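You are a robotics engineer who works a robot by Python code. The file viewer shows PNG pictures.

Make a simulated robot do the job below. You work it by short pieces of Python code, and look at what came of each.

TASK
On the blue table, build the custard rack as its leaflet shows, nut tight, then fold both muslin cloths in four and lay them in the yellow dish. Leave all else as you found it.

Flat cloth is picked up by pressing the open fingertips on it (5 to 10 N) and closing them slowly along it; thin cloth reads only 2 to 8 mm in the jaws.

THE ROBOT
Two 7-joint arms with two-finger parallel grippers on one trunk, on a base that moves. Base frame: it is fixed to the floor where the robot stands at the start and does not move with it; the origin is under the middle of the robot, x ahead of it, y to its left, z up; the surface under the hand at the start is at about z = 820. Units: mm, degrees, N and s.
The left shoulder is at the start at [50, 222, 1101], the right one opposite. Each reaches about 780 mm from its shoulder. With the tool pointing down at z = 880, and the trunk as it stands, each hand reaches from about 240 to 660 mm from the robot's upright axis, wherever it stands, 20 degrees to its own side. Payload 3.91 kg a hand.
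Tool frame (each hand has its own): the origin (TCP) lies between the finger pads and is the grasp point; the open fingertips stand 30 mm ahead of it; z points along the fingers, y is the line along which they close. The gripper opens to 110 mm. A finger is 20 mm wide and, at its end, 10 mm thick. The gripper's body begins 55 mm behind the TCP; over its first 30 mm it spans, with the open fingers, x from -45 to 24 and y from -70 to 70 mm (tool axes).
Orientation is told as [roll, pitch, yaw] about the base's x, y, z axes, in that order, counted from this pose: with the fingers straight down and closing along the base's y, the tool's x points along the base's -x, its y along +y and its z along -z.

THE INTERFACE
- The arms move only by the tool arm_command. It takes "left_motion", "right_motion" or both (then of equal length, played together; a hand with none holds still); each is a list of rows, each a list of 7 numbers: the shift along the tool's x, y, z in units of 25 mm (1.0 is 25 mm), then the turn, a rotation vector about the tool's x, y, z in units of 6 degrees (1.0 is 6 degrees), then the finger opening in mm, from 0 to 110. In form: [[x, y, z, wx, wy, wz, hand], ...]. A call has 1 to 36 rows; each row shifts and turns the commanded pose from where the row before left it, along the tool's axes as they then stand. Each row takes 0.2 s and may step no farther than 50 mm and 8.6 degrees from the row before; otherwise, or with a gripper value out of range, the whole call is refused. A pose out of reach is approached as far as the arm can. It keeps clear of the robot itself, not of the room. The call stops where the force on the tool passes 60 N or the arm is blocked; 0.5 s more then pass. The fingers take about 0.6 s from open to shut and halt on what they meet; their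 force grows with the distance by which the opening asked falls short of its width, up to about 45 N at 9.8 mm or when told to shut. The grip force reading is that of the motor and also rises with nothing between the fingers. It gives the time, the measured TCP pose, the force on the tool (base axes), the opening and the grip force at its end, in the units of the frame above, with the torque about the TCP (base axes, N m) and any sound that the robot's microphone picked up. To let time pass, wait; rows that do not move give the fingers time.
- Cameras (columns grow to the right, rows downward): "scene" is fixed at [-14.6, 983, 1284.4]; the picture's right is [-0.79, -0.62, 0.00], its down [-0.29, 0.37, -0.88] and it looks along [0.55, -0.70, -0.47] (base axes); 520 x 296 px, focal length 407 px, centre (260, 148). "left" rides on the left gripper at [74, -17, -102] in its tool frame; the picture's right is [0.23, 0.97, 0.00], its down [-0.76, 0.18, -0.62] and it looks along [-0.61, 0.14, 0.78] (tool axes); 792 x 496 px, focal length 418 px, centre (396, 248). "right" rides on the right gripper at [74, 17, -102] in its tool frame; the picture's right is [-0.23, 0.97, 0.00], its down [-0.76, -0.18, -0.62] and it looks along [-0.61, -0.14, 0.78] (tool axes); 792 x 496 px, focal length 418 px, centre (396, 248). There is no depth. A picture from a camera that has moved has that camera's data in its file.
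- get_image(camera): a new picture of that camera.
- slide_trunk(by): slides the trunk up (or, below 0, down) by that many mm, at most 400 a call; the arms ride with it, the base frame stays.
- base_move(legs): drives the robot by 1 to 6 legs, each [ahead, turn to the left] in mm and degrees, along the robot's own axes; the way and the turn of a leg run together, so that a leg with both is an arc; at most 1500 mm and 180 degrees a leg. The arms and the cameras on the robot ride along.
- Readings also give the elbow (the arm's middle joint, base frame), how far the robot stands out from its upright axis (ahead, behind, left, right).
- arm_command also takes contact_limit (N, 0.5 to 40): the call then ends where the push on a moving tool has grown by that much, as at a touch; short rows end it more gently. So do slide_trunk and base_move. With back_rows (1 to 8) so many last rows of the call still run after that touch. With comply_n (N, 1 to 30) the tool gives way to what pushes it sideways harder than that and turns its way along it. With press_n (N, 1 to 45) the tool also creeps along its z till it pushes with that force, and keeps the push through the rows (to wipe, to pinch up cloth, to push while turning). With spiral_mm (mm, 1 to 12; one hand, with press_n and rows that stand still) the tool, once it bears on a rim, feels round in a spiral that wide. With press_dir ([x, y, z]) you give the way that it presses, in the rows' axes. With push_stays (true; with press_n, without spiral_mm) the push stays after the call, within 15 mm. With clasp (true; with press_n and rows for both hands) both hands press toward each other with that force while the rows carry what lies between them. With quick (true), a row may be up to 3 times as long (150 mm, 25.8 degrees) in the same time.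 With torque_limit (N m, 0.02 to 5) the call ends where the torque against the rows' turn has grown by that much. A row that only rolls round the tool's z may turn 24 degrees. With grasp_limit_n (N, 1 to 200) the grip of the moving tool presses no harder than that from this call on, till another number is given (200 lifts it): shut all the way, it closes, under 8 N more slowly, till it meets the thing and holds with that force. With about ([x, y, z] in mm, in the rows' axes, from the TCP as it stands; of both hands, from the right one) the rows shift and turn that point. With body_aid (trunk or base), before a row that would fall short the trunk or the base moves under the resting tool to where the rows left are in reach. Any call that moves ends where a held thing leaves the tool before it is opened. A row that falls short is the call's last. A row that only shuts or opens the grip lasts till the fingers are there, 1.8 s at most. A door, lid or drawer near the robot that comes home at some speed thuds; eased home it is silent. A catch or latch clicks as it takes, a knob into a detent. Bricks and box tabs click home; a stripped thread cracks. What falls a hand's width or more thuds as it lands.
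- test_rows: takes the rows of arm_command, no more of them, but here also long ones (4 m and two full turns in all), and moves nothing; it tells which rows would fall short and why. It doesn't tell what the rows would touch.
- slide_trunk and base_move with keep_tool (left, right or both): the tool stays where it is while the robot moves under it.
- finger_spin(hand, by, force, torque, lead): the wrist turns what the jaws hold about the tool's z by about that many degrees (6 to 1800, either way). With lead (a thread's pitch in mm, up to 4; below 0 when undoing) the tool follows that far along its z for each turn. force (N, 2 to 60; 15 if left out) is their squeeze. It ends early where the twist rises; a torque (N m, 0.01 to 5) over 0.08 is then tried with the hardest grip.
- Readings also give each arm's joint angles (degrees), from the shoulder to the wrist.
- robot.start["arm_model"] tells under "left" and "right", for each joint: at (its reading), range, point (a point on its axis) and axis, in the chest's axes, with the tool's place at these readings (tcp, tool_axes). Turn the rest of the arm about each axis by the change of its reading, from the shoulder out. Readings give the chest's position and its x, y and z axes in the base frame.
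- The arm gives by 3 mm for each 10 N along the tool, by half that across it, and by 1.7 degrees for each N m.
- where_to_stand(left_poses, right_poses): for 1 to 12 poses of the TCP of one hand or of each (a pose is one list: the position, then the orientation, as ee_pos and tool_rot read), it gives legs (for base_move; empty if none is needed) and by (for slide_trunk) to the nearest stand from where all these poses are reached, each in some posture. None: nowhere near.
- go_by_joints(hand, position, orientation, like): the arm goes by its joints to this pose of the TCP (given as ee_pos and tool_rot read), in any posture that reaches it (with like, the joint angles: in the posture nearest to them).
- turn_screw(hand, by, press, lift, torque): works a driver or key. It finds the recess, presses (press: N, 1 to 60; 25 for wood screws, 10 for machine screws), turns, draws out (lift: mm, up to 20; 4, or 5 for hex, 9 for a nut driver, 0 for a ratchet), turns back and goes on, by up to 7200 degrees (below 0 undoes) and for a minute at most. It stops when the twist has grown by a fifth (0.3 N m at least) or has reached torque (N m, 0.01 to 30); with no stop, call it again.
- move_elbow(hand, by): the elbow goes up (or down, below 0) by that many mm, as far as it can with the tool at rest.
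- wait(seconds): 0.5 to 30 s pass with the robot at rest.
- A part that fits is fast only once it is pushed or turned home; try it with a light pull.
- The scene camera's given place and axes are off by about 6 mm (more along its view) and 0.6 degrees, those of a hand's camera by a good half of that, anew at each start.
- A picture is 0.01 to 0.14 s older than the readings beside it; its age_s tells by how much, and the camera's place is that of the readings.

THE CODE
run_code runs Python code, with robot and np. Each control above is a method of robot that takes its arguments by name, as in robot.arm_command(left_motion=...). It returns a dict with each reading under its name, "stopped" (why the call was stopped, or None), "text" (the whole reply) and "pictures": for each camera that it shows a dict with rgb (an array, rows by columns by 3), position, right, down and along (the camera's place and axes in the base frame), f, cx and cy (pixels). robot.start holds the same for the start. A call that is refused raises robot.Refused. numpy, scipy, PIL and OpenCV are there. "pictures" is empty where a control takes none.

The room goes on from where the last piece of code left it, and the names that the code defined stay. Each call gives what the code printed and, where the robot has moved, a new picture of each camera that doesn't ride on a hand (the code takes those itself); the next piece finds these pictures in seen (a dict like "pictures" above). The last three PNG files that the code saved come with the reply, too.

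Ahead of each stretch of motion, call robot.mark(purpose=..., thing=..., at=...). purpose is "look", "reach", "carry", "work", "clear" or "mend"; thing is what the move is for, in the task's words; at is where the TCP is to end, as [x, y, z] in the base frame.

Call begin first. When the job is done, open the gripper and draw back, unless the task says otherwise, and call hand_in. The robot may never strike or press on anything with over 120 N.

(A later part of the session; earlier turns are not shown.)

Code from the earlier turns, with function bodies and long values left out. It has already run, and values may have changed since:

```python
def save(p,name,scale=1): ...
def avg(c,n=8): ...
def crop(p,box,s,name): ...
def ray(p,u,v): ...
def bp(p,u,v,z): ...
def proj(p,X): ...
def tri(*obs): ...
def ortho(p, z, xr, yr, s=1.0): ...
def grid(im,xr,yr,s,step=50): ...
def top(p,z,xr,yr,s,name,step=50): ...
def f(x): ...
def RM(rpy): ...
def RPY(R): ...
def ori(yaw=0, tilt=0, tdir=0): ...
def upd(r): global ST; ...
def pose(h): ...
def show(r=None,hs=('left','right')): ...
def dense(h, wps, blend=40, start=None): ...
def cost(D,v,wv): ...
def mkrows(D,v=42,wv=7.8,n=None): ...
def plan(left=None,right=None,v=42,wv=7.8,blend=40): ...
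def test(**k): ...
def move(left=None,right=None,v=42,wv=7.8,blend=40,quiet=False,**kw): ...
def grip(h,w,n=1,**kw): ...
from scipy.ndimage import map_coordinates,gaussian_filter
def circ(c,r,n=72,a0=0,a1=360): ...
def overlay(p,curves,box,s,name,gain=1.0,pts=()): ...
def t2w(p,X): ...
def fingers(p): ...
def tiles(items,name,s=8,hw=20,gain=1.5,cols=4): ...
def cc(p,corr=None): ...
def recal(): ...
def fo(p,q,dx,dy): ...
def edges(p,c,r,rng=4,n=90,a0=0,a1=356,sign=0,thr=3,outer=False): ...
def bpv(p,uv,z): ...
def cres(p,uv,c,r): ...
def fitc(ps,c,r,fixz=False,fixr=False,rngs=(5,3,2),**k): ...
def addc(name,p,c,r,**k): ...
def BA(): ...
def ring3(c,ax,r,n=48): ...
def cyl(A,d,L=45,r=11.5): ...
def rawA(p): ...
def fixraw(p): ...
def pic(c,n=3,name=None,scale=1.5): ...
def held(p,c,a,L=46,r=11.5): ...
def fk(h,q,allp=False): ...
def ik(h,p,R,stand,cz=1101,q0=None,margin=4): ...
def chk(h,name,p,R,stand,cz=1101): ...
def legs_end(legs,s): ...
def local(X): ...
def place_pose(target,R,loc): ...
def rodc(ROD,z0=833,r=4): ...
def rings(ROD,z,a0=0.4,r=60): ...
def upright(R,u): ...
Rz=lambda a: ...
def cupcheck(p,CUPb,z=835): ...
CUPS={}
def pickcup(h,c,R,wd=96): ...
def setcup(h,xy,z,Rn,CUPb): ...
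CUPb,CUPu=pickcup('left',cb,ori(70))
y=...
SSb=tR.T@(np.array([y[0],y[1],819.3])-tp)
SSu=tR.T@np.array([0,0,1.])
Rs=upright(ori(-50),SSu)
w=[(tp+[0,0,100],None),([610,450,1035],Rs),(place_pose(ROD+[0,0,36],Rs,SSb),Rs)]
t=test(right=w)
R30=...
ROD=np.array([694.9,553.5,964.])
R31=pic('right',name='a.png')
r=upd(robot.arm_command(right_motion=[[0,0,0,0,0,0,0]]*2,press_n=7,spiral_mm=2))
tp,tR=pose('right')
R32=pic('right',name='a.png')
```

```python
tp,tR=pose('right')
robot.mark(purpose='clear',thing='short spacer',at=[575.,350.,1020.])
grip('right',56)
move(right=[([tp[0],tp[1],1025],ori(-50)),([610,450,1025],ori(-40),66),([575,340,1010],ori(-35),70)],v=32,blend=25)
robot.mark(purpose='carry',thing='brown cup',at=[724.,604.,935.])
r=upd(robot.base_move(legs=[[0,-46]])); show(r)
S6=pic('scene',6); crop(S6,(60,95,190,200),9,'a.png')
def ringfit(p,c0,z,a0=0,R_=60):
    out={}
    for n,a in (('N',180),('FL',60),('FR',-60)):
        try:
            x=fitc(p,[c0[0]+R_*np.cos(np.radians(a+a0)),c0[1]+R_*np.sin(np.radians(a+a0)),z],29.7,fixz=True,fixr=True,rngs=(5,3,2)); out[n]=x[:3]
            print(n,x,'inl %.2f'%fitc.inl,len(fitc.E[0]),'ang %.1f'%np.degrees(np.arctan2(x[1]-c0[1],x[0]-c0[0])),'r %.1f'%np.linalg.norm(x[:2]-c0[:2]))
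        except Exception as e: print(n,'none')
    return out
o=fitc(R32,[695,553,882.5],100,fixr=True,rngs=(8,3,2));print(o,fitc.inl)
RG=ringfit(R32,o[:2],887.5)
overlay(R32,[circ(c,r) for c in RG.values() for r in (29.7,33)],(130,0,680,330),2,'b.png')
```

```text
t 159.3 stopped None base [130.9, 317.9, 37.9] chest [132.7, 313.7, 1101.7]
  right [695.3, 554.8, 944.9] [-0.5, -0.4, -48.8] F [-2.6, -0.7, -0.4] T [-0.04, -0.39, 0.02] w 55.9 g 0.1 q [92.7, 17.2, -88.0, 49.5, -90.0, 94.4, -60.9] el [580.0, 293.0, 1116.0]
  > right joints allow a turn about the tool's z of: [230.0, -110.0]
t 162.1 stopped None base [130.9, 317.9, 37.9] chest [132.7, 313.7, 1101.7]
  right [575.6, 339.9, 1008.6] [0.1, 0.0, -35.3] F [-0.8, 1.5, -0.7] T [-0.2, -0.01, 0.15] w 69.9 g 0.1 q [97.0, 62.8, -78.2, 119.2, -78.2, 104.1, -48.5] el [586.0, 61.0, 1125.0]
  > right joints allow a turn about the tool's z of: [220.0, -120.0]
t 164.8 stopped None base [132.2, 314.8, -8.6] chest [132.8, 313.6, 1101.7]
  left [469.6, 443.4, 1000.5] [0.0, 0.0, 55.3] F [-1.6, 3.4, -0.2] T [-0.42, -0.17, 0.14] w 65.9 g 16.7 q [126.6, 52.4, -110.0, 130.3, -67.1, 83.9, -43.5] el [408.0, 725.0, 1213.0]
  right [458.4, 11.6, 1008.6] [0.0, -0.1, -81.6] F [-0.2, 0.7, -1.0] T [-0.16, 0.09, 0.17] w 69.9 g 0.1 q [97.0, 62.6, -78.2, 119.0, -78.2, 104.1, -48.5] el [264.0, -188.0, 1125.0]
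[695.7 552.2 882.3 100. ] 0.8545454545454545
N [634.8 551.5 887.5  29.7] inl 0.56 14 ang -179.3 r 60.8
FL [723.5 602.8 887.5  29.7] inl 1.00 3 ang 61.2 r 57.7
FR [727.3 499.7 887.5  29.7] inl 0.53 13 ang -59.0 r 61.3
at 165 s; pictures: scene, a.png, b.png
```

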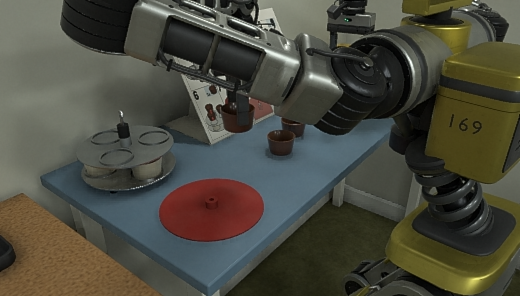

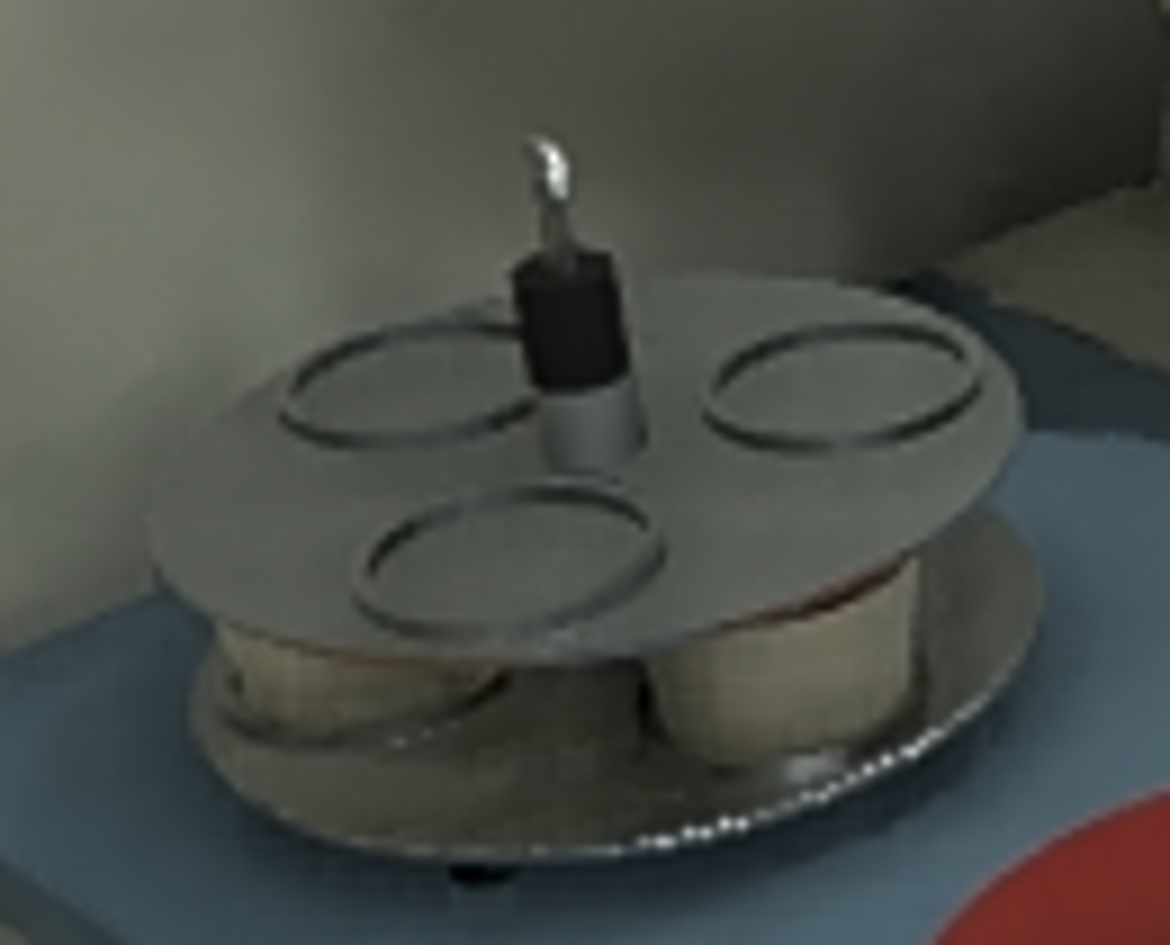

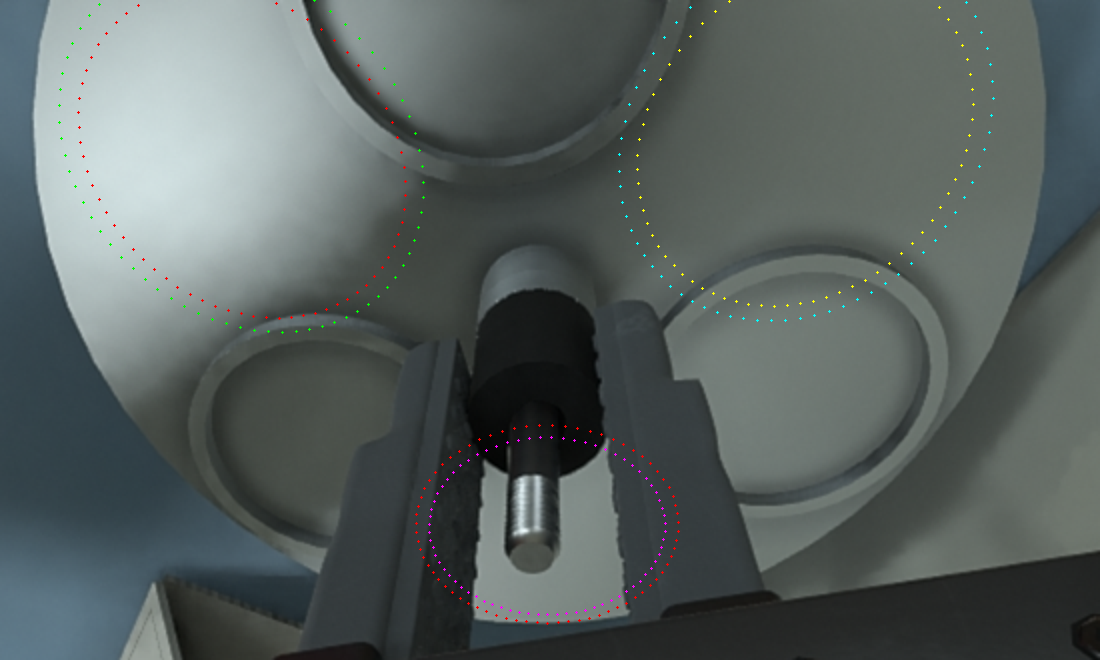

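```python
def ringang(p,c0,z):
    g=gaussian_filter(p['rgb'].astype(float).mean(2),.6); gm=np.hypot(*np.gradient(g)); best=[]
    for a0 in np.arange(-90,30,.5):
        P_=np.vstack([circ([c0[0]+60*np.cos(np.radians(a+a0)),c0[1]+60*np.sin(np.radians(a+a0)),z],r,60) for a in (180,60,-60) for r in (29.7,33)])
        uv=proj(p,P_)-.5; ok=(uv[:,0]>0)&(uv[:,0]<g.shape[1]-1)&(uv[:,1]>0)&(uv[:,1]<g.shape[0]-1)
        best.append((np.minimum(map_coordinates(gm,[uv[ok,1],uv[ok,0]],order=1),6).mean(),a0))
    return max(best)
print(ringang(R30,[694.9,552.7],887.5),ringang(R31,[694.9,552.7],887.5),ringang(R32,o[:2],887.5))
s=fitc(S6,[694,547,882],100,fixr=True,fixz=True,rngs=(3,2)); print(s,ringang(S6,s[:2],887))
a0=ringang(R32,o[:2],887.5)[1]
RG=ringfit(R32,o[:2],887.5,a0)
overlay(R32,[circ(c,r) for c in RG.values() for r in (29.7,33)],(130,0,680,330),2,'b.png')
```

```text
(np.float64(4.129458039921622), np.float64(-53.0)) (np.float64(3.3597709391106156), np.float64(-53.5)) (np.float64(2.6431764190341487), np.float64(-54.0))
[696.4 548.3 882.  100. ] (np.float64(5.525598824765971), np.float64(-53.0))
N [659.4 600.7 887.5  29.7] inl 0.38 35 ang 126.8 r 60.6
FL [755.4 560.7 887.5  29.7] inl 0.70 62 ang 8.1 r 60.3
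FR [671.6 496.9 887.5  29.7] inl 0.59 52 ang -113.5 r 60.3
at 165 s; pictures: b.png
```

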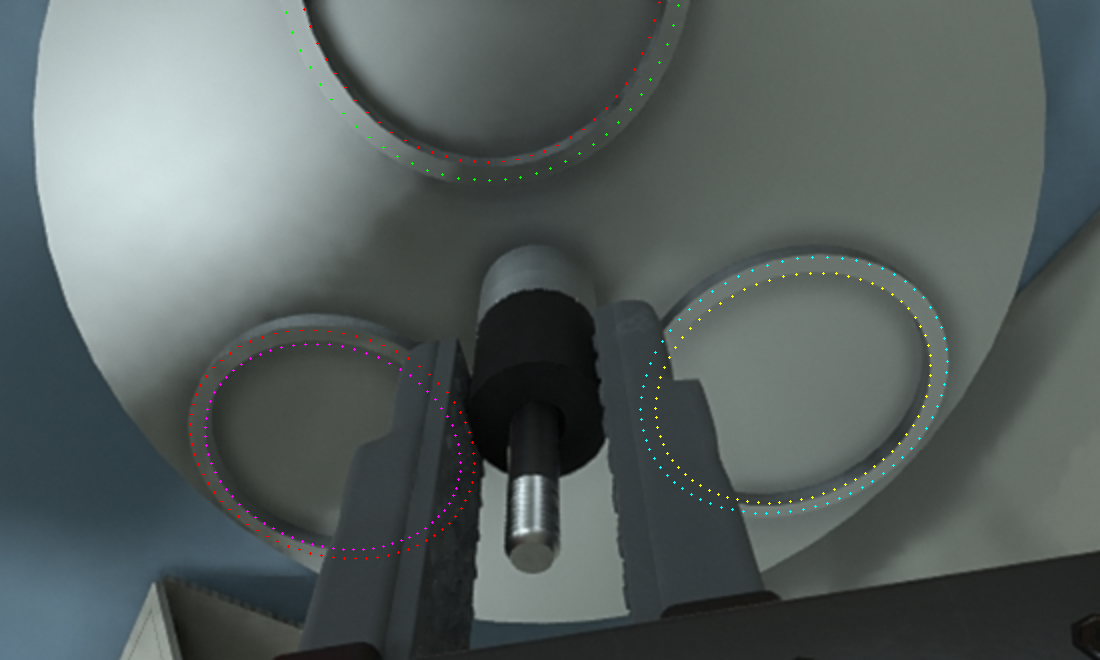

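```python
C0=np.array([695.0,552.6])
def rpos(c0,a,z,r=60): return np.array([c0[0]+r*np.cos(np.radians(a)),c0[1]+r*np.sin(np.radians(a)),z])
Rn=upright(ori(67),CUPu)
Pn=place_pose(rpos(C0,-113,882.5),Rn,CUPb)
w=[(Pn+[-10,-8,70],Rn),(Pn+[0,0,40],Rn)]
t=test(left=w)
def traycheck(p,c0,a0,name='a.png'):
    o=fitc(p,[c0[0],c0[1],882.3],100,fixr=True,fixz=True,rngs=(8,3,2));print('tray',o,fitc.inl)
    RG=ringfit(p,o[:2],887.5,a0)
    overlay(p,[circ(c,r) for c in RG.values() for r in (29.7,33)]+[circ(o,100,160)],(100,0,700,340),2,name,1.2)
    return o,RG
if 'every row' in t['text']:
    move(left=w,v=30)
    L7=pic('left'); b,c=cupcheck(L7,CUPb)
    o,RG=traycheck(L7,C0,-53)
```

```text
7 rows: every row is in reach
t 167.1 stopped None base [132.2, 314.8, -8.6] chest [132.8, 313.7, 1102.0]
  left [672.1, 497.0, 974.6] [0.0, -0.1, 67.0] F [-2.8, 1.5, -0.9] T [-0.21, -0.34, -0.01] w 65.9 g 16.5 q [113.4, 43.4, -114.0, 83.9, -72.6, 84.7, -68.4] el [453.0, 684.0, 1185.0]
  > left joints allow a turn about the tool's z of: [100.0, -250.0]
cup told [671.8 496.4 922.2] rim fit [672.4 496.5 961.7  33.8] 0.640625
tray [694.7 554.9 882.3 100. ] 0.9090909090909091
N [659.1 602.8 887.5  29.7] inl 0.86 48 ang 126.6 r 59.6
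FL [753.6 561.9 887.5  29.7] inl 0.86 34 ang 6.8 r 59.3
FR [670.8 498.9 887.5  29.7] inl 0.62 46 ang -113.2 r 60.9
at 167 s; pictures: scene, a.png
```

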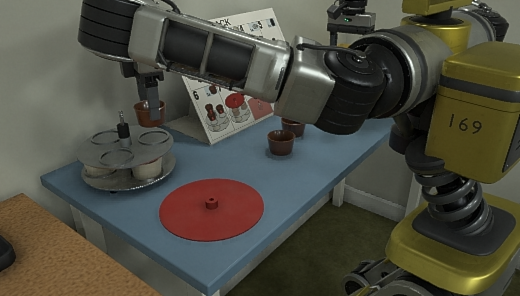

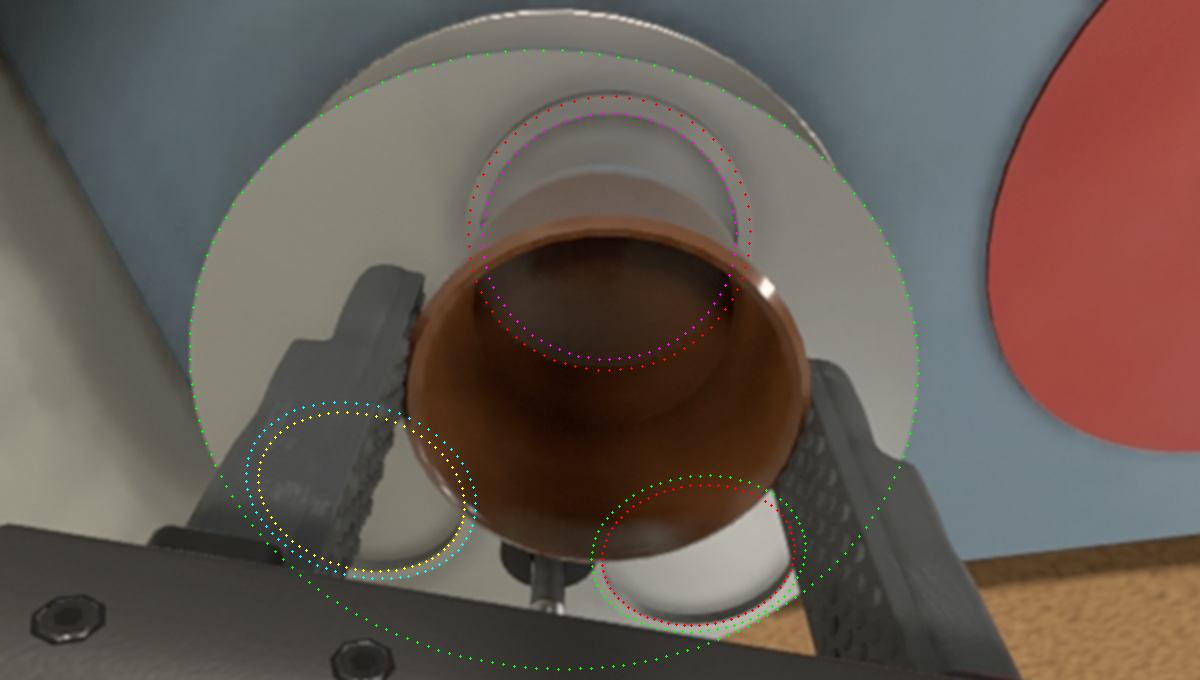

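```python
C0=np.array([694.6,554.6]); CUPb[0]=0.4
Pn=place_pose(rpos(C0,-113.2,883.6),Rn,CUPb)
r=move(left=[(Pn+[0,0,12],Rn),(Pn,Rn)],v=5,blend=4,contact_limit=6)
L8=pic('left',name='b.png',scale=1); b,c=cupcheck(L8,CUPb)
if b[2]<885 and np.linalg.norm(b[:2]-rpos(C0,-113.2,0)[:2])<2:
    w=[]
    for a in np.linspace(-113.2,-59.6,10)[1:]:
        R_=Rz(a+113.2)@Rn; w.append((place_pose(rpos(C0,a,883.6),R_,CUPb),R_))
    robot.mark(purpose='work',thing='tray',at=[float(x) for x in w[-1][0]])
    move(left=w,v=6,wv=4,blend=3,contact_limit=10)
    L9=pic('left'); b,c=cupcheck(L9,CUPb)
    o,RG=traycheck(L9,C0,0)
```

```text
t 169.3 stopped None base [132.2, 314.8, -8.6] chest [132.7, 313.6, 1102.0]
  left [671.0, 499.7, 936.6] [0.0, -0.1, 67.1] F [-2.6, 0.6, 1.3] T [-0.02, -0.28, 0.1] w 65.9 g 16.9 q [109.5, 44.3, -114.9, 85.4, -75.3, 80.5, -67.7] el [456.0, 688.0, 1169.0]
  > left joints allow a turn about the tool's z of: [100.0, -250.0]
cup told [670.8 499.4 884.2] rim fit [671.1 500.1 923.7  33.8] 0.5064935064935064
t 172.8 stopped None base [132.2, 314.8, -8.6] chest [132.8, 313.6, 1100.7]
  left [725.0, 503.3, 936.1] [0.2, -0.2, 120.7] F [-1.5, -0.8, -2.2] T [0.12, 0.01, 0.1] w 65.9 g 16.8 q [107.4, 35.4, -117.8, 66.2, -69.6, 80.6, -25.4] el [479.0, 647.0, 1168.0]
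  > left joints allow a turn about the tool's z of: [140.0, -200.0]
cup told [724.9 503.  883.7] rim fit [724.8 503.4 923.2  33.8] 0.47560975609756095
tray [692.9 554.6 882.3 100. ] 0.7142857142857143
N [635.1 555.6 887.5  29.7] inl 0.47 13 ang 179.0 r 57.8
FL [721.8 606.7 887.5  29.7] inl 0.64 12 ang 61.0 r 59.6
FR [723.4 501.6 887.5  29.7] inl 0.82 36 ang -60.0 r 61.2
at 173 s; pictures: scene, b.png, a.png
```

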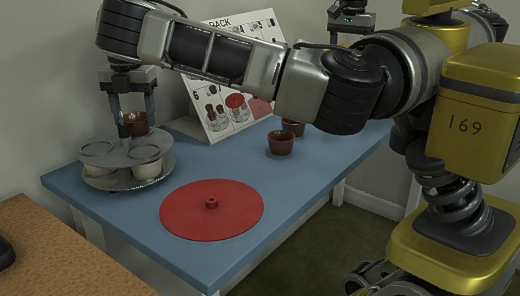

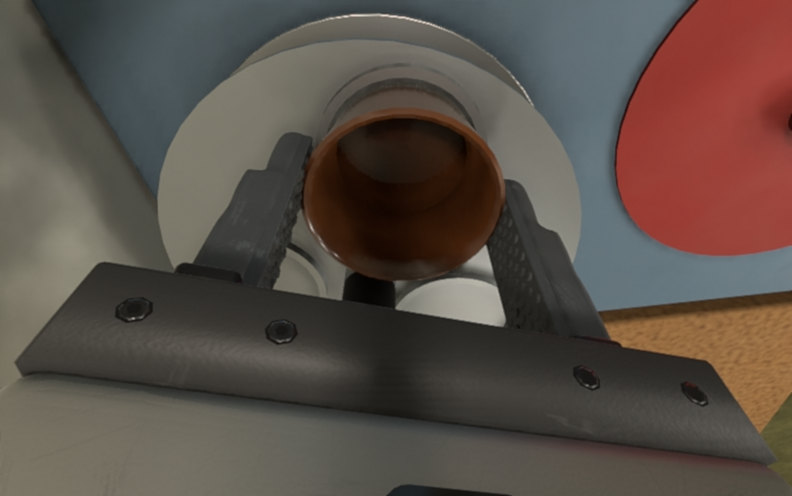

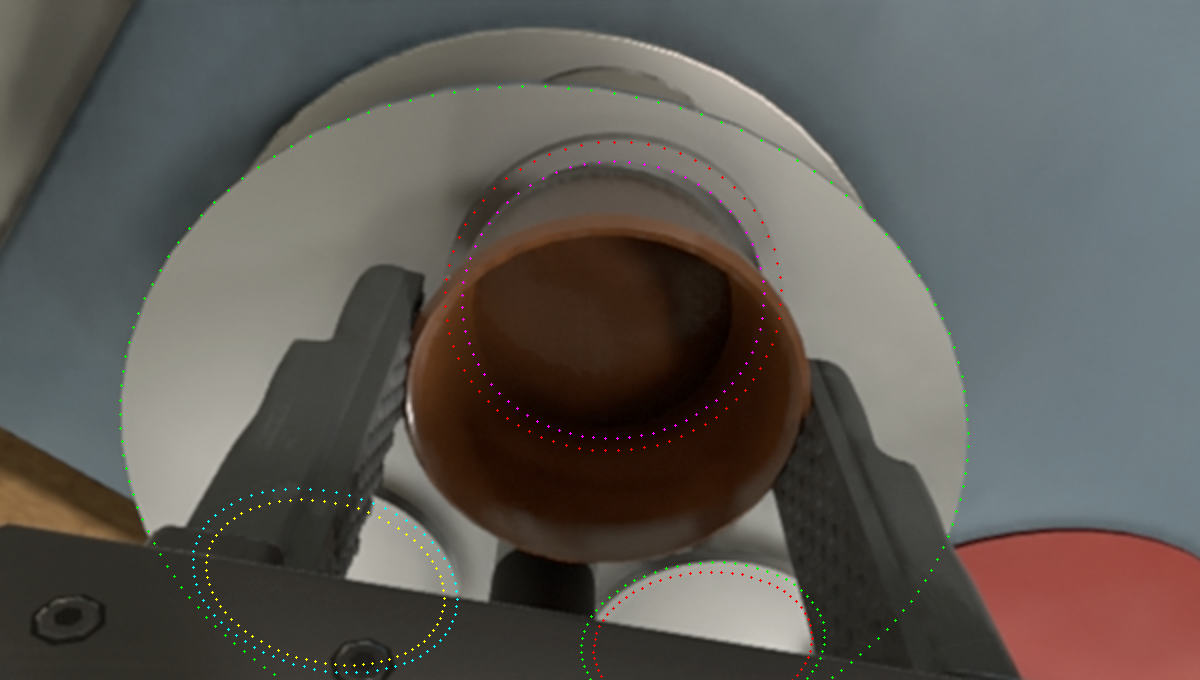

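```python
tp,tR=pose('left')
move(left=[(tp+[-.4,-.7,-2],None)],v=2)
robot.mark(purpose='clear',thing='brown cup',at=[float(tp[0]),float(tp[1]),1010.])
move(left=[(None,None,86)],quiet=True)
b2=CUPS['b2']+[1,1.5,0]
robot.mark(purpose='reach',thing='brown cup',at=[float(b2[0]),float(b2[1]),872.])
w=[(tp+[3,-6,75],None),([630,450,1020],ori(100)),([b2[0],b2[1],975],ori(60),97),([b2[0],b2[1],935],ori(60),97)]
t=test(left=w)
if 'every row' in t['text']:
    move(left=w,v=36)
    L10=pic('left'); cb=fitc(L10,b2,33.5,fixz=True,outer=True,rngs=(20,10,4,2));print(cb,fitc.inl)
    overlay(L10,[circ(cb,cb[3])]+fingers(L10),(0,0,792,496),1,'b.png')
    S7=pic('scene',6); crop(S7,(60,95,190,200),8,'a.png')
```

```text
t 173.4 stopped None base [132.2, 314.8, -8.6] chest [132.6, 313.5, 1100.8]
  left [725.1, 503.0, 935.4] [0.1, -0.2, 120.7] F [-0.9, -0.9, 0.3] T [0.14, -0.01, 0.07] w 65.9 g 16.8 q [107.3, 35.4, -117.8, 66.3, -69.8, 80.5, -25.3] el [479.0, 647.0, 1167.0]
  > left joints allow a turn about the tool's z of: [140.0, -200.0]
13 rows: every row is in reach
t 178.1 stopped None base [132.2, 314.8, -8.6] chest [133.0, 313.7, 1102.2]
  left [485.1, 274.7, 935.2] [0.0, 0.2, 59.9] F [-2.1, 1.4, 0.9] T [-0.17, -0.24, 0.0] w 98.0 g 0.1 q [112.6, 16.4, -108.8, 109.7, -72.7, 71.9, -24.7] el [492.0, 552.0, 1208.0]
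  > left joints allow a turn about the tool's z of: [150.0, -240.0]
[484.7 273.3 859.   33.6] 0.9090909090909091
at 178 s; pictures: scene, b.png, a.png
```

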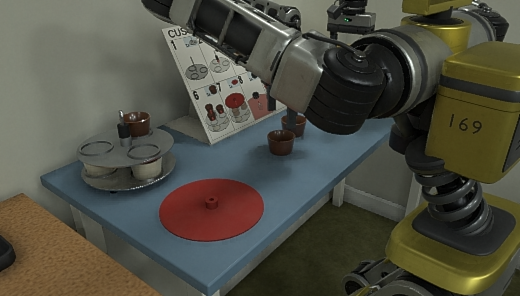

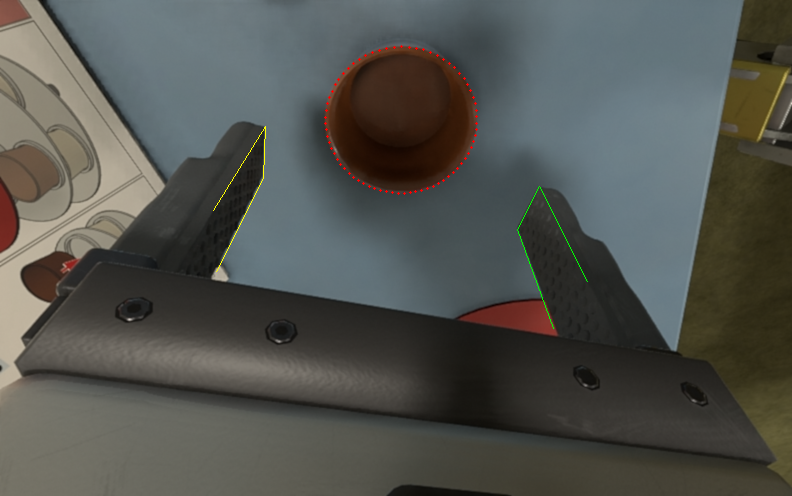

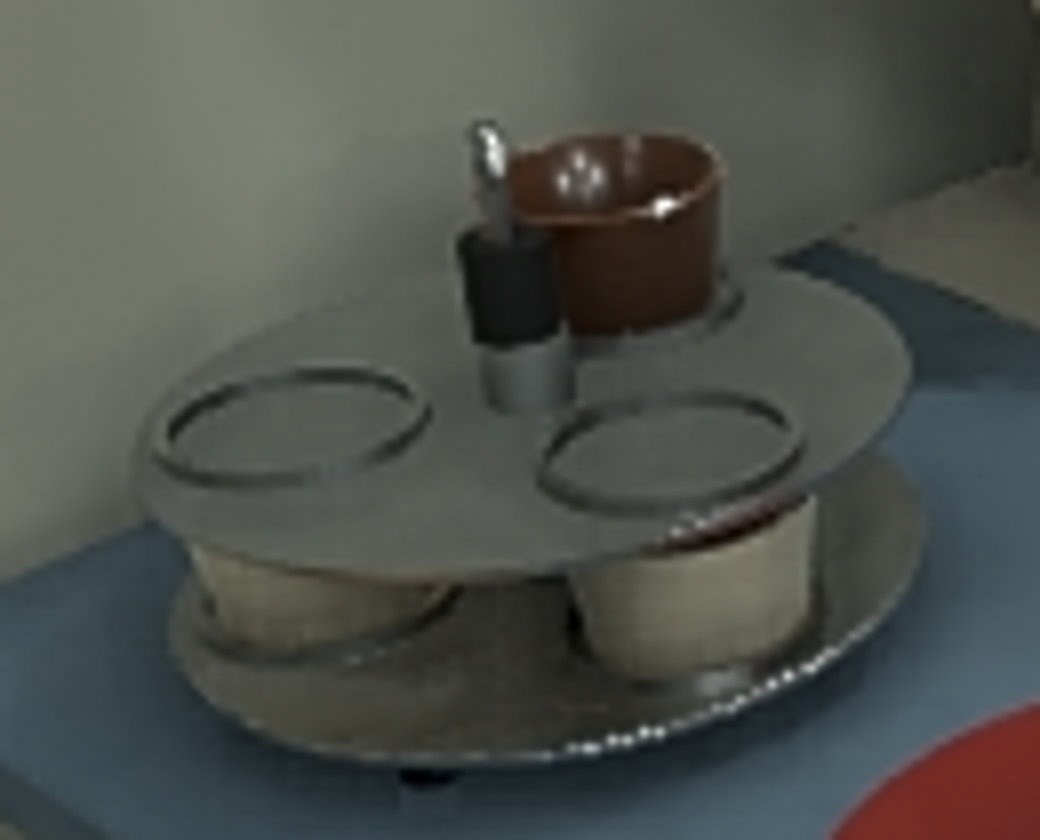

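```python
CUPb,CUPu=pickcup('left',cb,ori(60)); print(CUPb)
tp,tR=pose('left')
C0=np.array([693.8,554.4])
Rn=upright(ori(60),CUPu)
Pn=place_pose(rpos(C0,60.3,882.5),Rn,CUPb)
w=[(tp+[0,0,100],None),([560,560,1020],Rn),([660,630,1020],Rn),(Pn+[0,6,70],Rn),(Pn+[0,0,40],Rn)]
t=test(left=w)
if 'every row' in t['text']:
    robot.mark(purpose='carry',thing='brown cup',at=[float(x) for x in Pn])
    move(left=w,v=36)
    L11=pic('left'); b,c=cupcheck(L11,CUPb)
    o,RG=traycheck(L11,C0,0)
```

```text
at grip [484.3 272.8 859.   33.1] 0.6043956043956044 [484.7 273.9 871.6]
t 181.8 stopped None base [132.2, 314.8, -8.6] chest [133.0, 313.7, 1102.1]
  left [484.7, 273.8, 871.6] [-0.2, -0.3, 60.0] F [-1.0, -0.2, -0.4] T [0.02, -0.07, 0.12] w 66.4 g 17.3 q [106.1, 13.9, -114.4, 109.3, -81.3, 66.2, -21.3] el [504.0, 538.0, 1176.0]
  > left joints allow a turn about the tool's z of: [150.0, -220.0]
held [484.1 272.9 859.   33.1] 0.6483516483516484
[ 1.3  0.3 52.1]
16 rows: every row is in reach
t 185.9 stopped None base [132.1, 314.8, -8.6] chest [133.0, 313.7, 1101.8]
  left [724.8, 607.1, 974.4] [-0.2, -0.3, 59.9] F [-1.6, 0.7, -0.2] T [0.07, -0.07, 0.19] w 66.4 g 16.9 q [109.8, 46.7, -113.6, 63.6, -74.3, 87.9, -97.8] el [450.0, 698.0, 1168.0]
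  > left joints allow a turn about the tool's z of: [70.0, -270.0]
cup told [724.2 606.2 922.3] rim fit [724.2 605.9 961.8  33.8] 0.6851851851851852
tray [693.1 557.2 882.3 100. ] 0.9285714285714286
N [633.  556.4 887.5  29.7] inl 1.00 11 ang -179.3 r 60.0
FL [723.4 608.4 887.5  29.7] inl 0.64 26 ang 59.4 r 59.5
FR [723.1 505.2 887.5  29.7] inl 1.00 0 ang -60.0 r 60.0
at 186 s; pictures: scene, a.png
```

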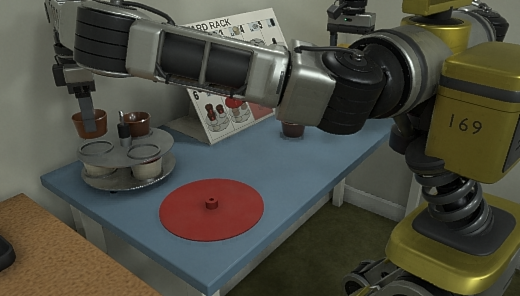

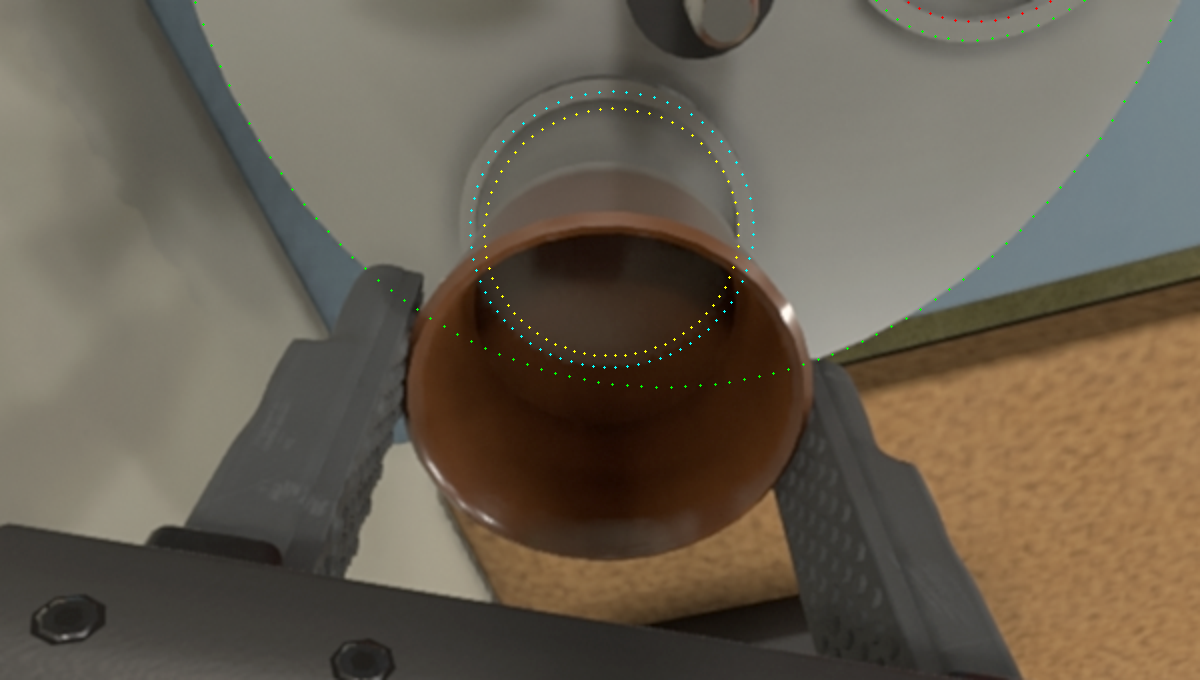

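```python
uv=proj(L11,RG['FL'])[0]+[-4.6,-4.3]
x=bp(L11,uv[0],uv[1],887.5); print(x)
x=fitc(L11,x,29.7,fixz=True,fixr=True,rngs=(2,1.5),a0=150,a1=330,sign=1); print(x,fitc.inl)
overlay(L11,[circ(x,29.7),circ(x,33)],(300,0,520,200),5,'a.png',1.2)
```

```text
[724.9 605.8 887.5]
[724.3 606.  887.5  29.7] 0.7611940298507462
at 186 s; pictures: a.png
```

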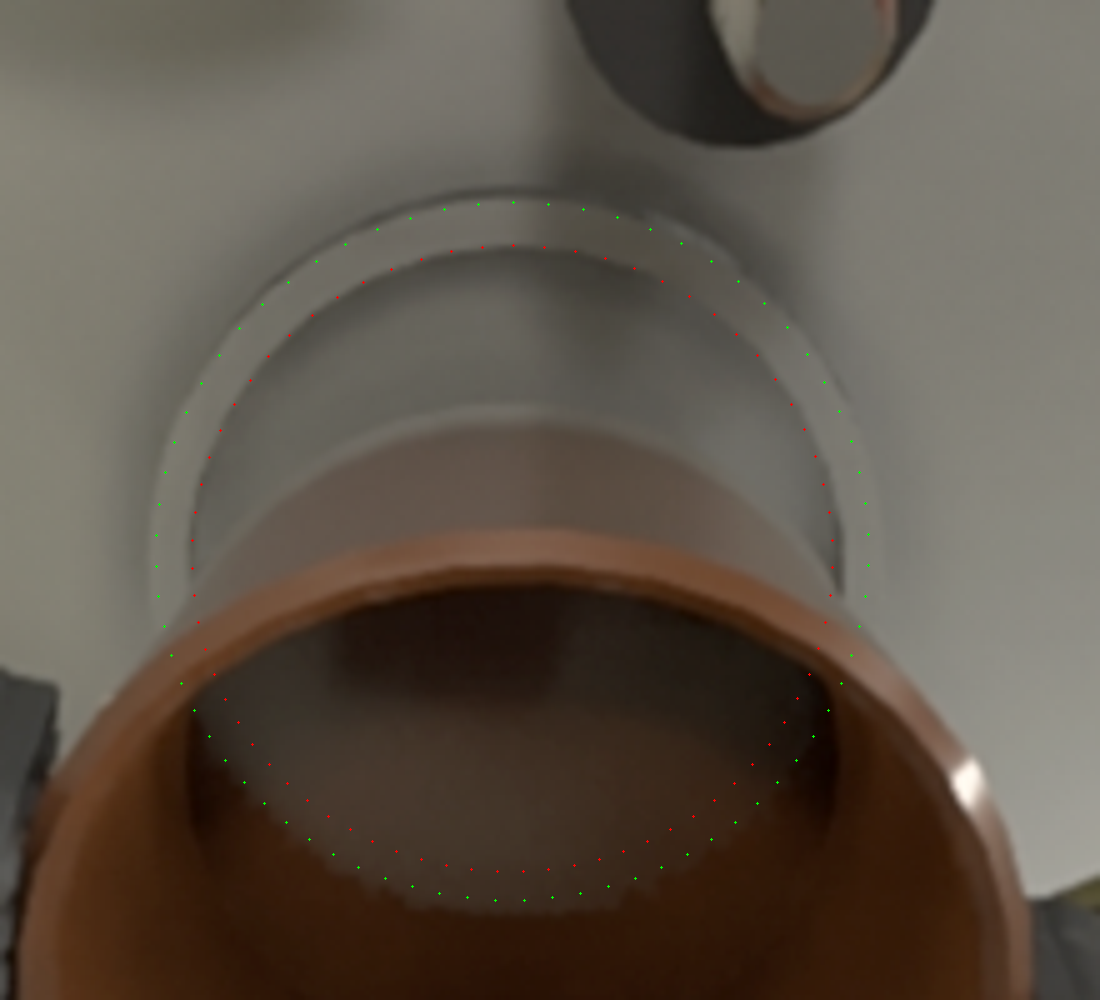

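```python
b=setcup('left',[724.0,606.3],884.3,Rn,CUPb)
if b[2]<884.5:
    b3=CUPS['b3']+[.5,.5,0]; tp,tR=pose('left')
    robot.mark(purpose='clear',thing='brown cup',at=[float(tp[0]),float(tp[1]),1020.])
    move(left=[(None,None,86)],quiet=True)
    robot.mark(purpose='reach',thing='brown cup',at=[float(b3[0]),float(b3[1]),872.])
    w=[(tp+[0,4,95],None),([600,560,1030],ori(50)),([530,330,1000],ori(35),97),([b3[0],b3[1],935],ori(25),97)]
    print(pose('right')[0])
    wr=[([420,-220,1000],ori(-85)),([405,-250,925],ori(-85),74)]
    t=test(left=w,right=wr)
    if 'every row' in t['text']:
        move(left=w,right=wr,v=38)
        L12=pic('left'); cb=fitc(L12,b3,33.5,fixz=True,outer=True,rngs=(20,10,4,2));print(cb,fitc.inl)
        overlay(L12,[circ(cb,cb[3])]+fingers(L12),(0,0,792,496),1,'b.png')
        R33=pic('right',name='c.png')
```

```text
t 188.4 stopped None base [132.2, 314.8, -8.6] chest [132.7, 313.7, 1101.9]
  left [724.5, 608.0, 935.1] [-0.2, -0.3, 60.0] F [-0.5, 3.4, 2.8] T [-0.13, -0.04, 0.14] w 66.4 g 17.0 q [105.6, 47.5, -113.8, 64.8, -75.5, 83.4, -97.3] el [452.0, 701.0, 1152.0]
  > left joints allow a turn about the tool's z of: [70.0, -270.0]
cup told [723.9 607.1 883. ] rim fit [724.1 606.5 922.5  33.8] 0.5692307692307692
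[ 458.3   11.6 1008.8]
17 rows: every row is in reach
t 194.6 stopped None base [132.2, 314.8, -8.6] chest [132.9, 313.8, 1101.5]
  left [515.6, 174.3, 932.5] [0.1, 0.1, 25.1] F [-2.5, 0.9, -1.1] T [-0.11, -0.27, -0.01] w 96.4 g 0.0 q [106.0, -1.8, -104.6, 83.3, -71.8, 77.6, -65.5] el [494.0, 456.0, 1179.0]
  right [405.1, -249.8, 925.3] [-0.4, 0.0, -84.8] F [-1.2, 0.9, -0.1] T [-0.13, 0.07, 0.31] w 72.9 g 0.1 q [83.8, 91.1, -81.4, 95.6, -89.7, 92.8, -99.1] el [121.0, -210.0, 1103.0]
  > left joints allow a turn about the tool's z of: [100.0, -260.0]
  > right joints allow a turn about the tool's z of: [270.0, -70.0]
[515.1 174.1 859.   33.5] 0.7065217391304348
at 195 s; pictures: scene, a.png, b.png, c.png
```

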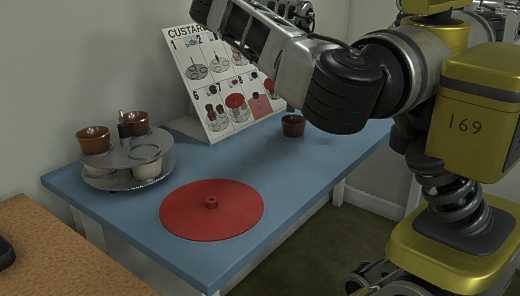

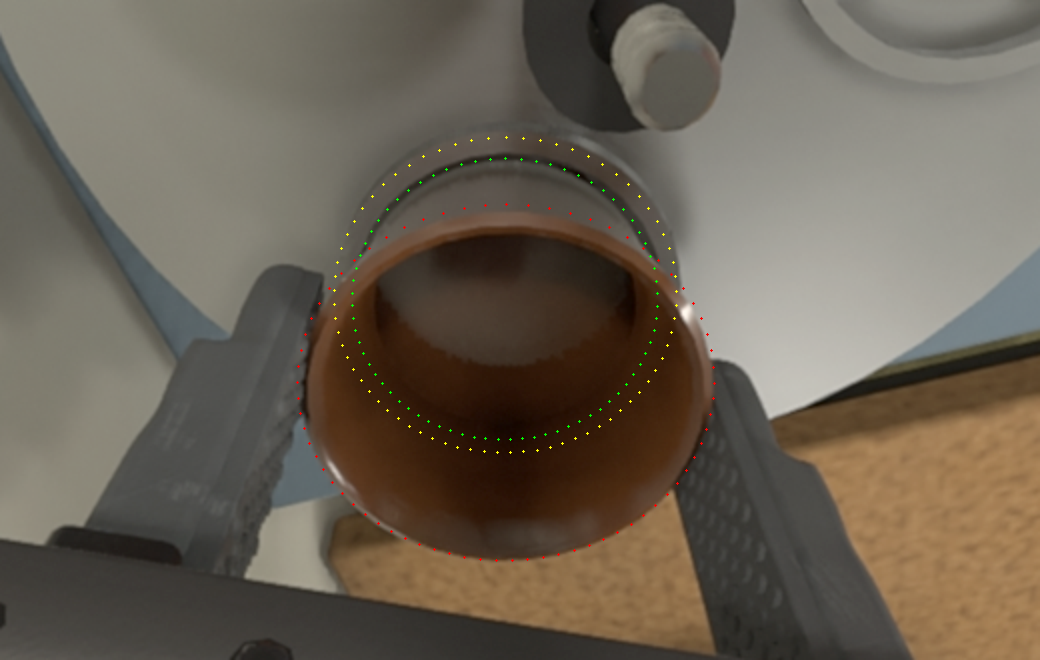

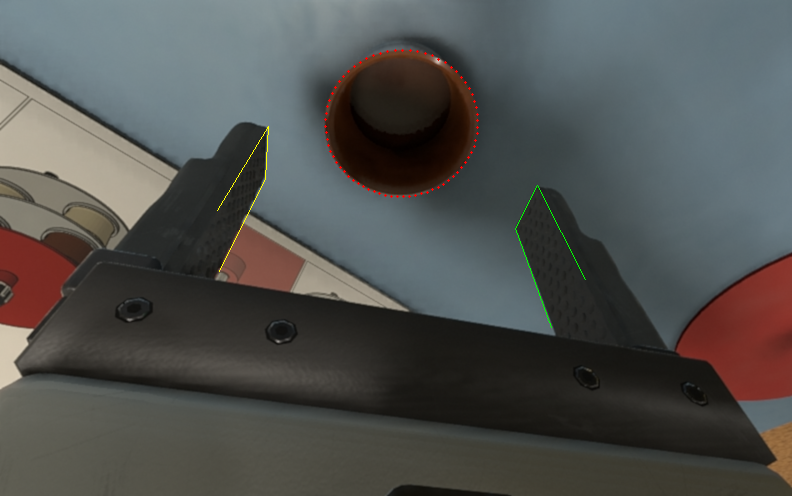

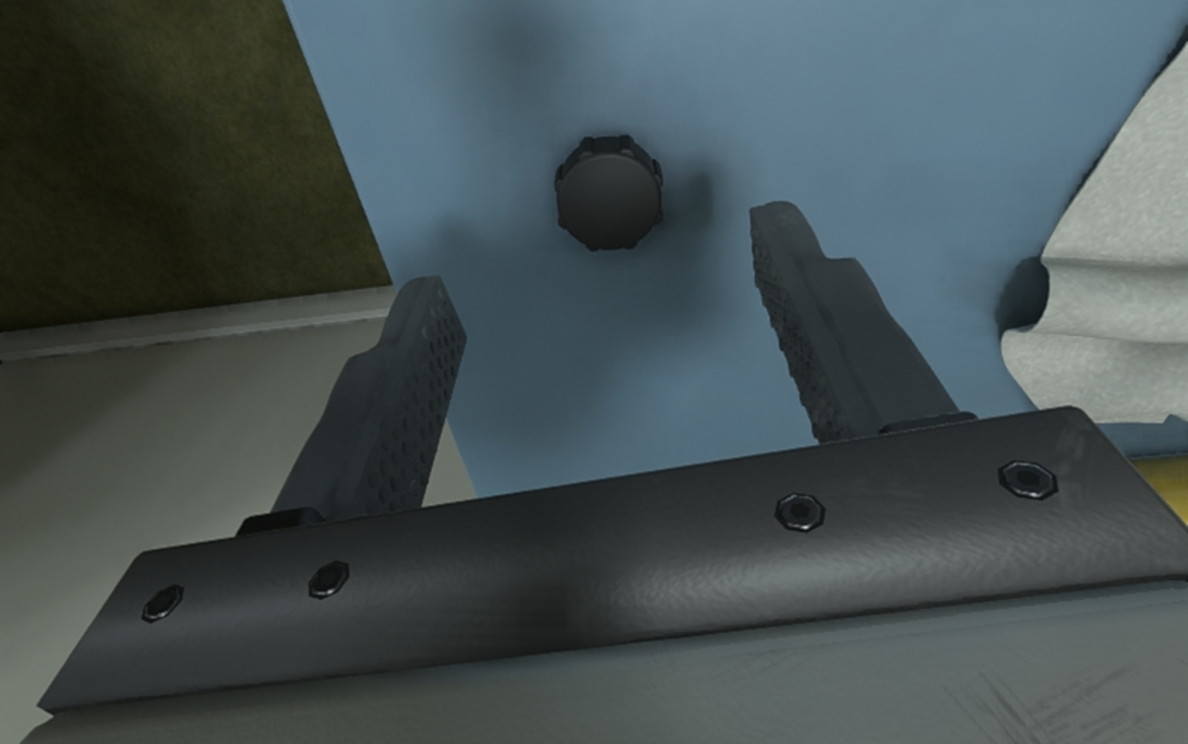

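```python
CUPb,CUPu=pickcup('left',cb,ori(25)); print(CUPb)
tp,tR=pose('left')
Rn=upright(ori(10),CUPu)
Pn=place_pose(rpos(C0,180,883),Rn,CUPb)
w=[(tp+[0,0,100],None),([570,480,1010],Rn),(Pn+[-6,0,70],Rn),(Pn+[0,0,40],Rn)]
t=test(left=w)
if 'every row' in t['text']:
    robot.mark(purpose='carry',thing='brown cup',at=[float(x) for x in Pn])
    move(left=w,v=36)
    L13=pic('left'); b,c=cupcheck(L13,CUPb)
    o=fitc(L13,[C0[0],C0[1],883],100,fixr=True,rngs=(8,3,2));print('tray',o,fitc.inl)
    x=fitc(L13,rpos(C0,180,888.5),30.2,fixz=True,fixr=True,rngs=(5,3,1.5),a0=100,a1=280,sign=1); print(x,fitc.inl)
    overlay(L13,[circ(x,30.2),circ(x,33.6),circ(o,100,160)],(200,0,620,330),3,'a.png',1.2)
```

```text
at grip [514.7 173.8 859.   33.2] 0.6847826086956522 [515.3 174.1 871.9]
t 198.3 stopped None base [132.2, 314.8, -8.6] chest [132.8, 313.7, 1101.5]
  left [515.4, 174.1, 871.7] [-0.4, -0.1, 25.1] F [-1.4, 0.1, -0.5] T [0.1, -0.1, 0.16] w 65.9 g 17.5 q [100.1, -2.8, -109.3, 83.5, -77.4, 71.6, -63.9] el [500.0, 450.0, 1147.0]
  > left joints allow a turn about the tool's z of: [100.0, -250.0]
held [514.7 173.8 859.   33.2] 0.5824175824175825
[ 0.9  0.4 52.2]
14 rows: every row is in reach
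t 202.0 stopped None base [132.2, 314.8, -8.6] chest [132.9, 313.7, 1101.7]
  left [635.4, 554.3, 976.9] [-0.1, -0.2, 10.0] F [-2.4, 1.2, -1.5] T [-0.19, -0.17, 0.11] w 65.9 g 17.2 q [112.2, 57.4, -107.9, 94.8, -78.3, 89.9, -126.1] el [414.0, 740.0, 1162.0]
  > left joints allow a turn about the tool's z of: [40.0, -300.0]
cup told [634.7 554.5 924.7] rim fit [635.5 554.2 964.2  33.8] 0.5975609756097561
tray [694.5 554.  882.2 100. ] 0.8148148148148148
[634.3 553.2 888.5  30.2] 1.0
at 202 s; pictures: scene, a.png
```

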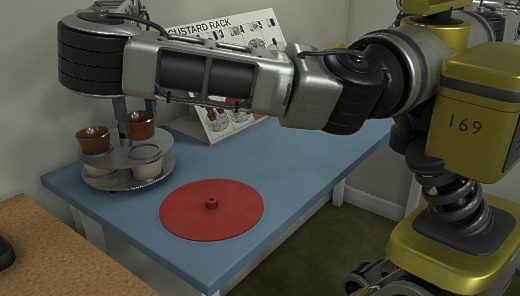

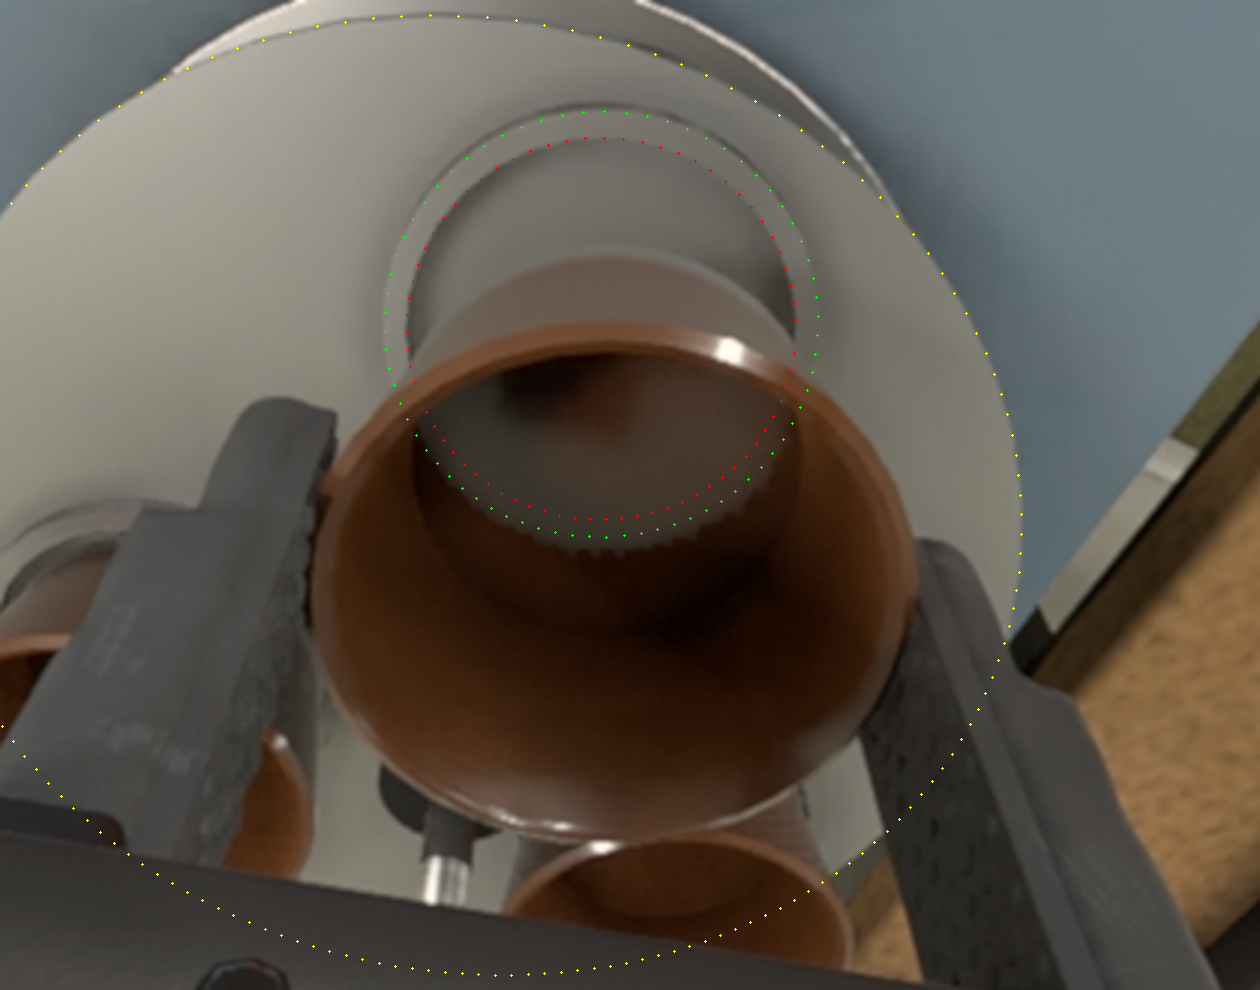

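```python
CUPb[0]=0.5;CUPb[1]=0.1
b=setcup('left',[634.2,553.2],884.3,Rn,CUPb)
if b[2]<884.5:
    tp,tR=pose('left')
    robot.mark(purpose='clear',thing='brown cup',at=[float(tp[0]),float(tp[1]),1040.])
    move(left=[(None,None,86)],quiet=True)
    move(left=[(tp+[0,0,55],None),(tp+[0,0,105],ori(20),70)],v=30)
    L14=pic('left',name='b.png')
    x=fitc(L14,[694.5,553.5,964],3.1,fixz=True,rngs=(5,3,2));print(x,fitc.inl)
    h=fitc(L14,[694.5,553.5,929],11.8,fixz=True,rngs=(5,3,2));print(h,fitc.inl)
    o=fitc(L14,[C0[0],C0[1],882.3],100,fixr=True,rngs=(8,3,2));print('tray',o,fitc.inl)
    u,v=proj(L14,h[:3])[0].astype(int)
    overlay(L14,[circ(x,x[3],24),circ(h,h[3])],(u-50,v-40,u+50,v+70),8,'c.png',1.4)
```

```text
t 204.9 stopped stopped in row 10 (left hand): the force on the tool changed by as much as was asked; the commanded pose now lies on the row's line, as far along as the tool got base [132.2, 314.8, -8.6] chest [132.8, 313.6, 1101.6]
  left [634.6, 552.8, 936.2] [-0.5, -0.2, 10.1] F [0.4, 1.4, -0.3] T [-0.09, 0.2, 0.04] w 65.9 g 17.2 q [107.4, 58.2, -108.8, 96.3, -81.2, 84.7, -125.3] el [415.0, 742.0, 1147.0]
  > left joints allow a turn about the tool's z of: [40.0, -300.0]
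  > stopped in row 10 (left hand): the force on the tool changed by as much as was asked; the commanded pose now lies on the row's line, as far along as the tool got
cup told [634.3 552.4 884. ] rim fit [634.6 552.9 923.5  33.8] 0.5657894736842105
t 207.4 stopped None base [132.1, 314.8, -8.6] chest [132.8, 313.7, 1101.6]
  left [634.9, 552.2, 1041.3] [0.1, 0.0, 19.9] F [-0.7, -0.9, -1.5] T [0.15, -0.01, 0.05] w 69.9 g 0.1 q [116.6, 55.2, -102.8, 90.6, -75.0, 99.2, -116.8] el [415.0, 732.0, 1181.0]
  > left joints allow a turn about the tool's z of: [50.0, -300.0]
[692.4 553.4 964.    3.1] 0.6833333333333333
[695.  554.4 929.   11.9] 0.8571428571428571
tray [694.6 554.2 882.3 100. ] 0.8823529411764706
at 207 s; pictures: scene, a.png, b.png, c.png
```

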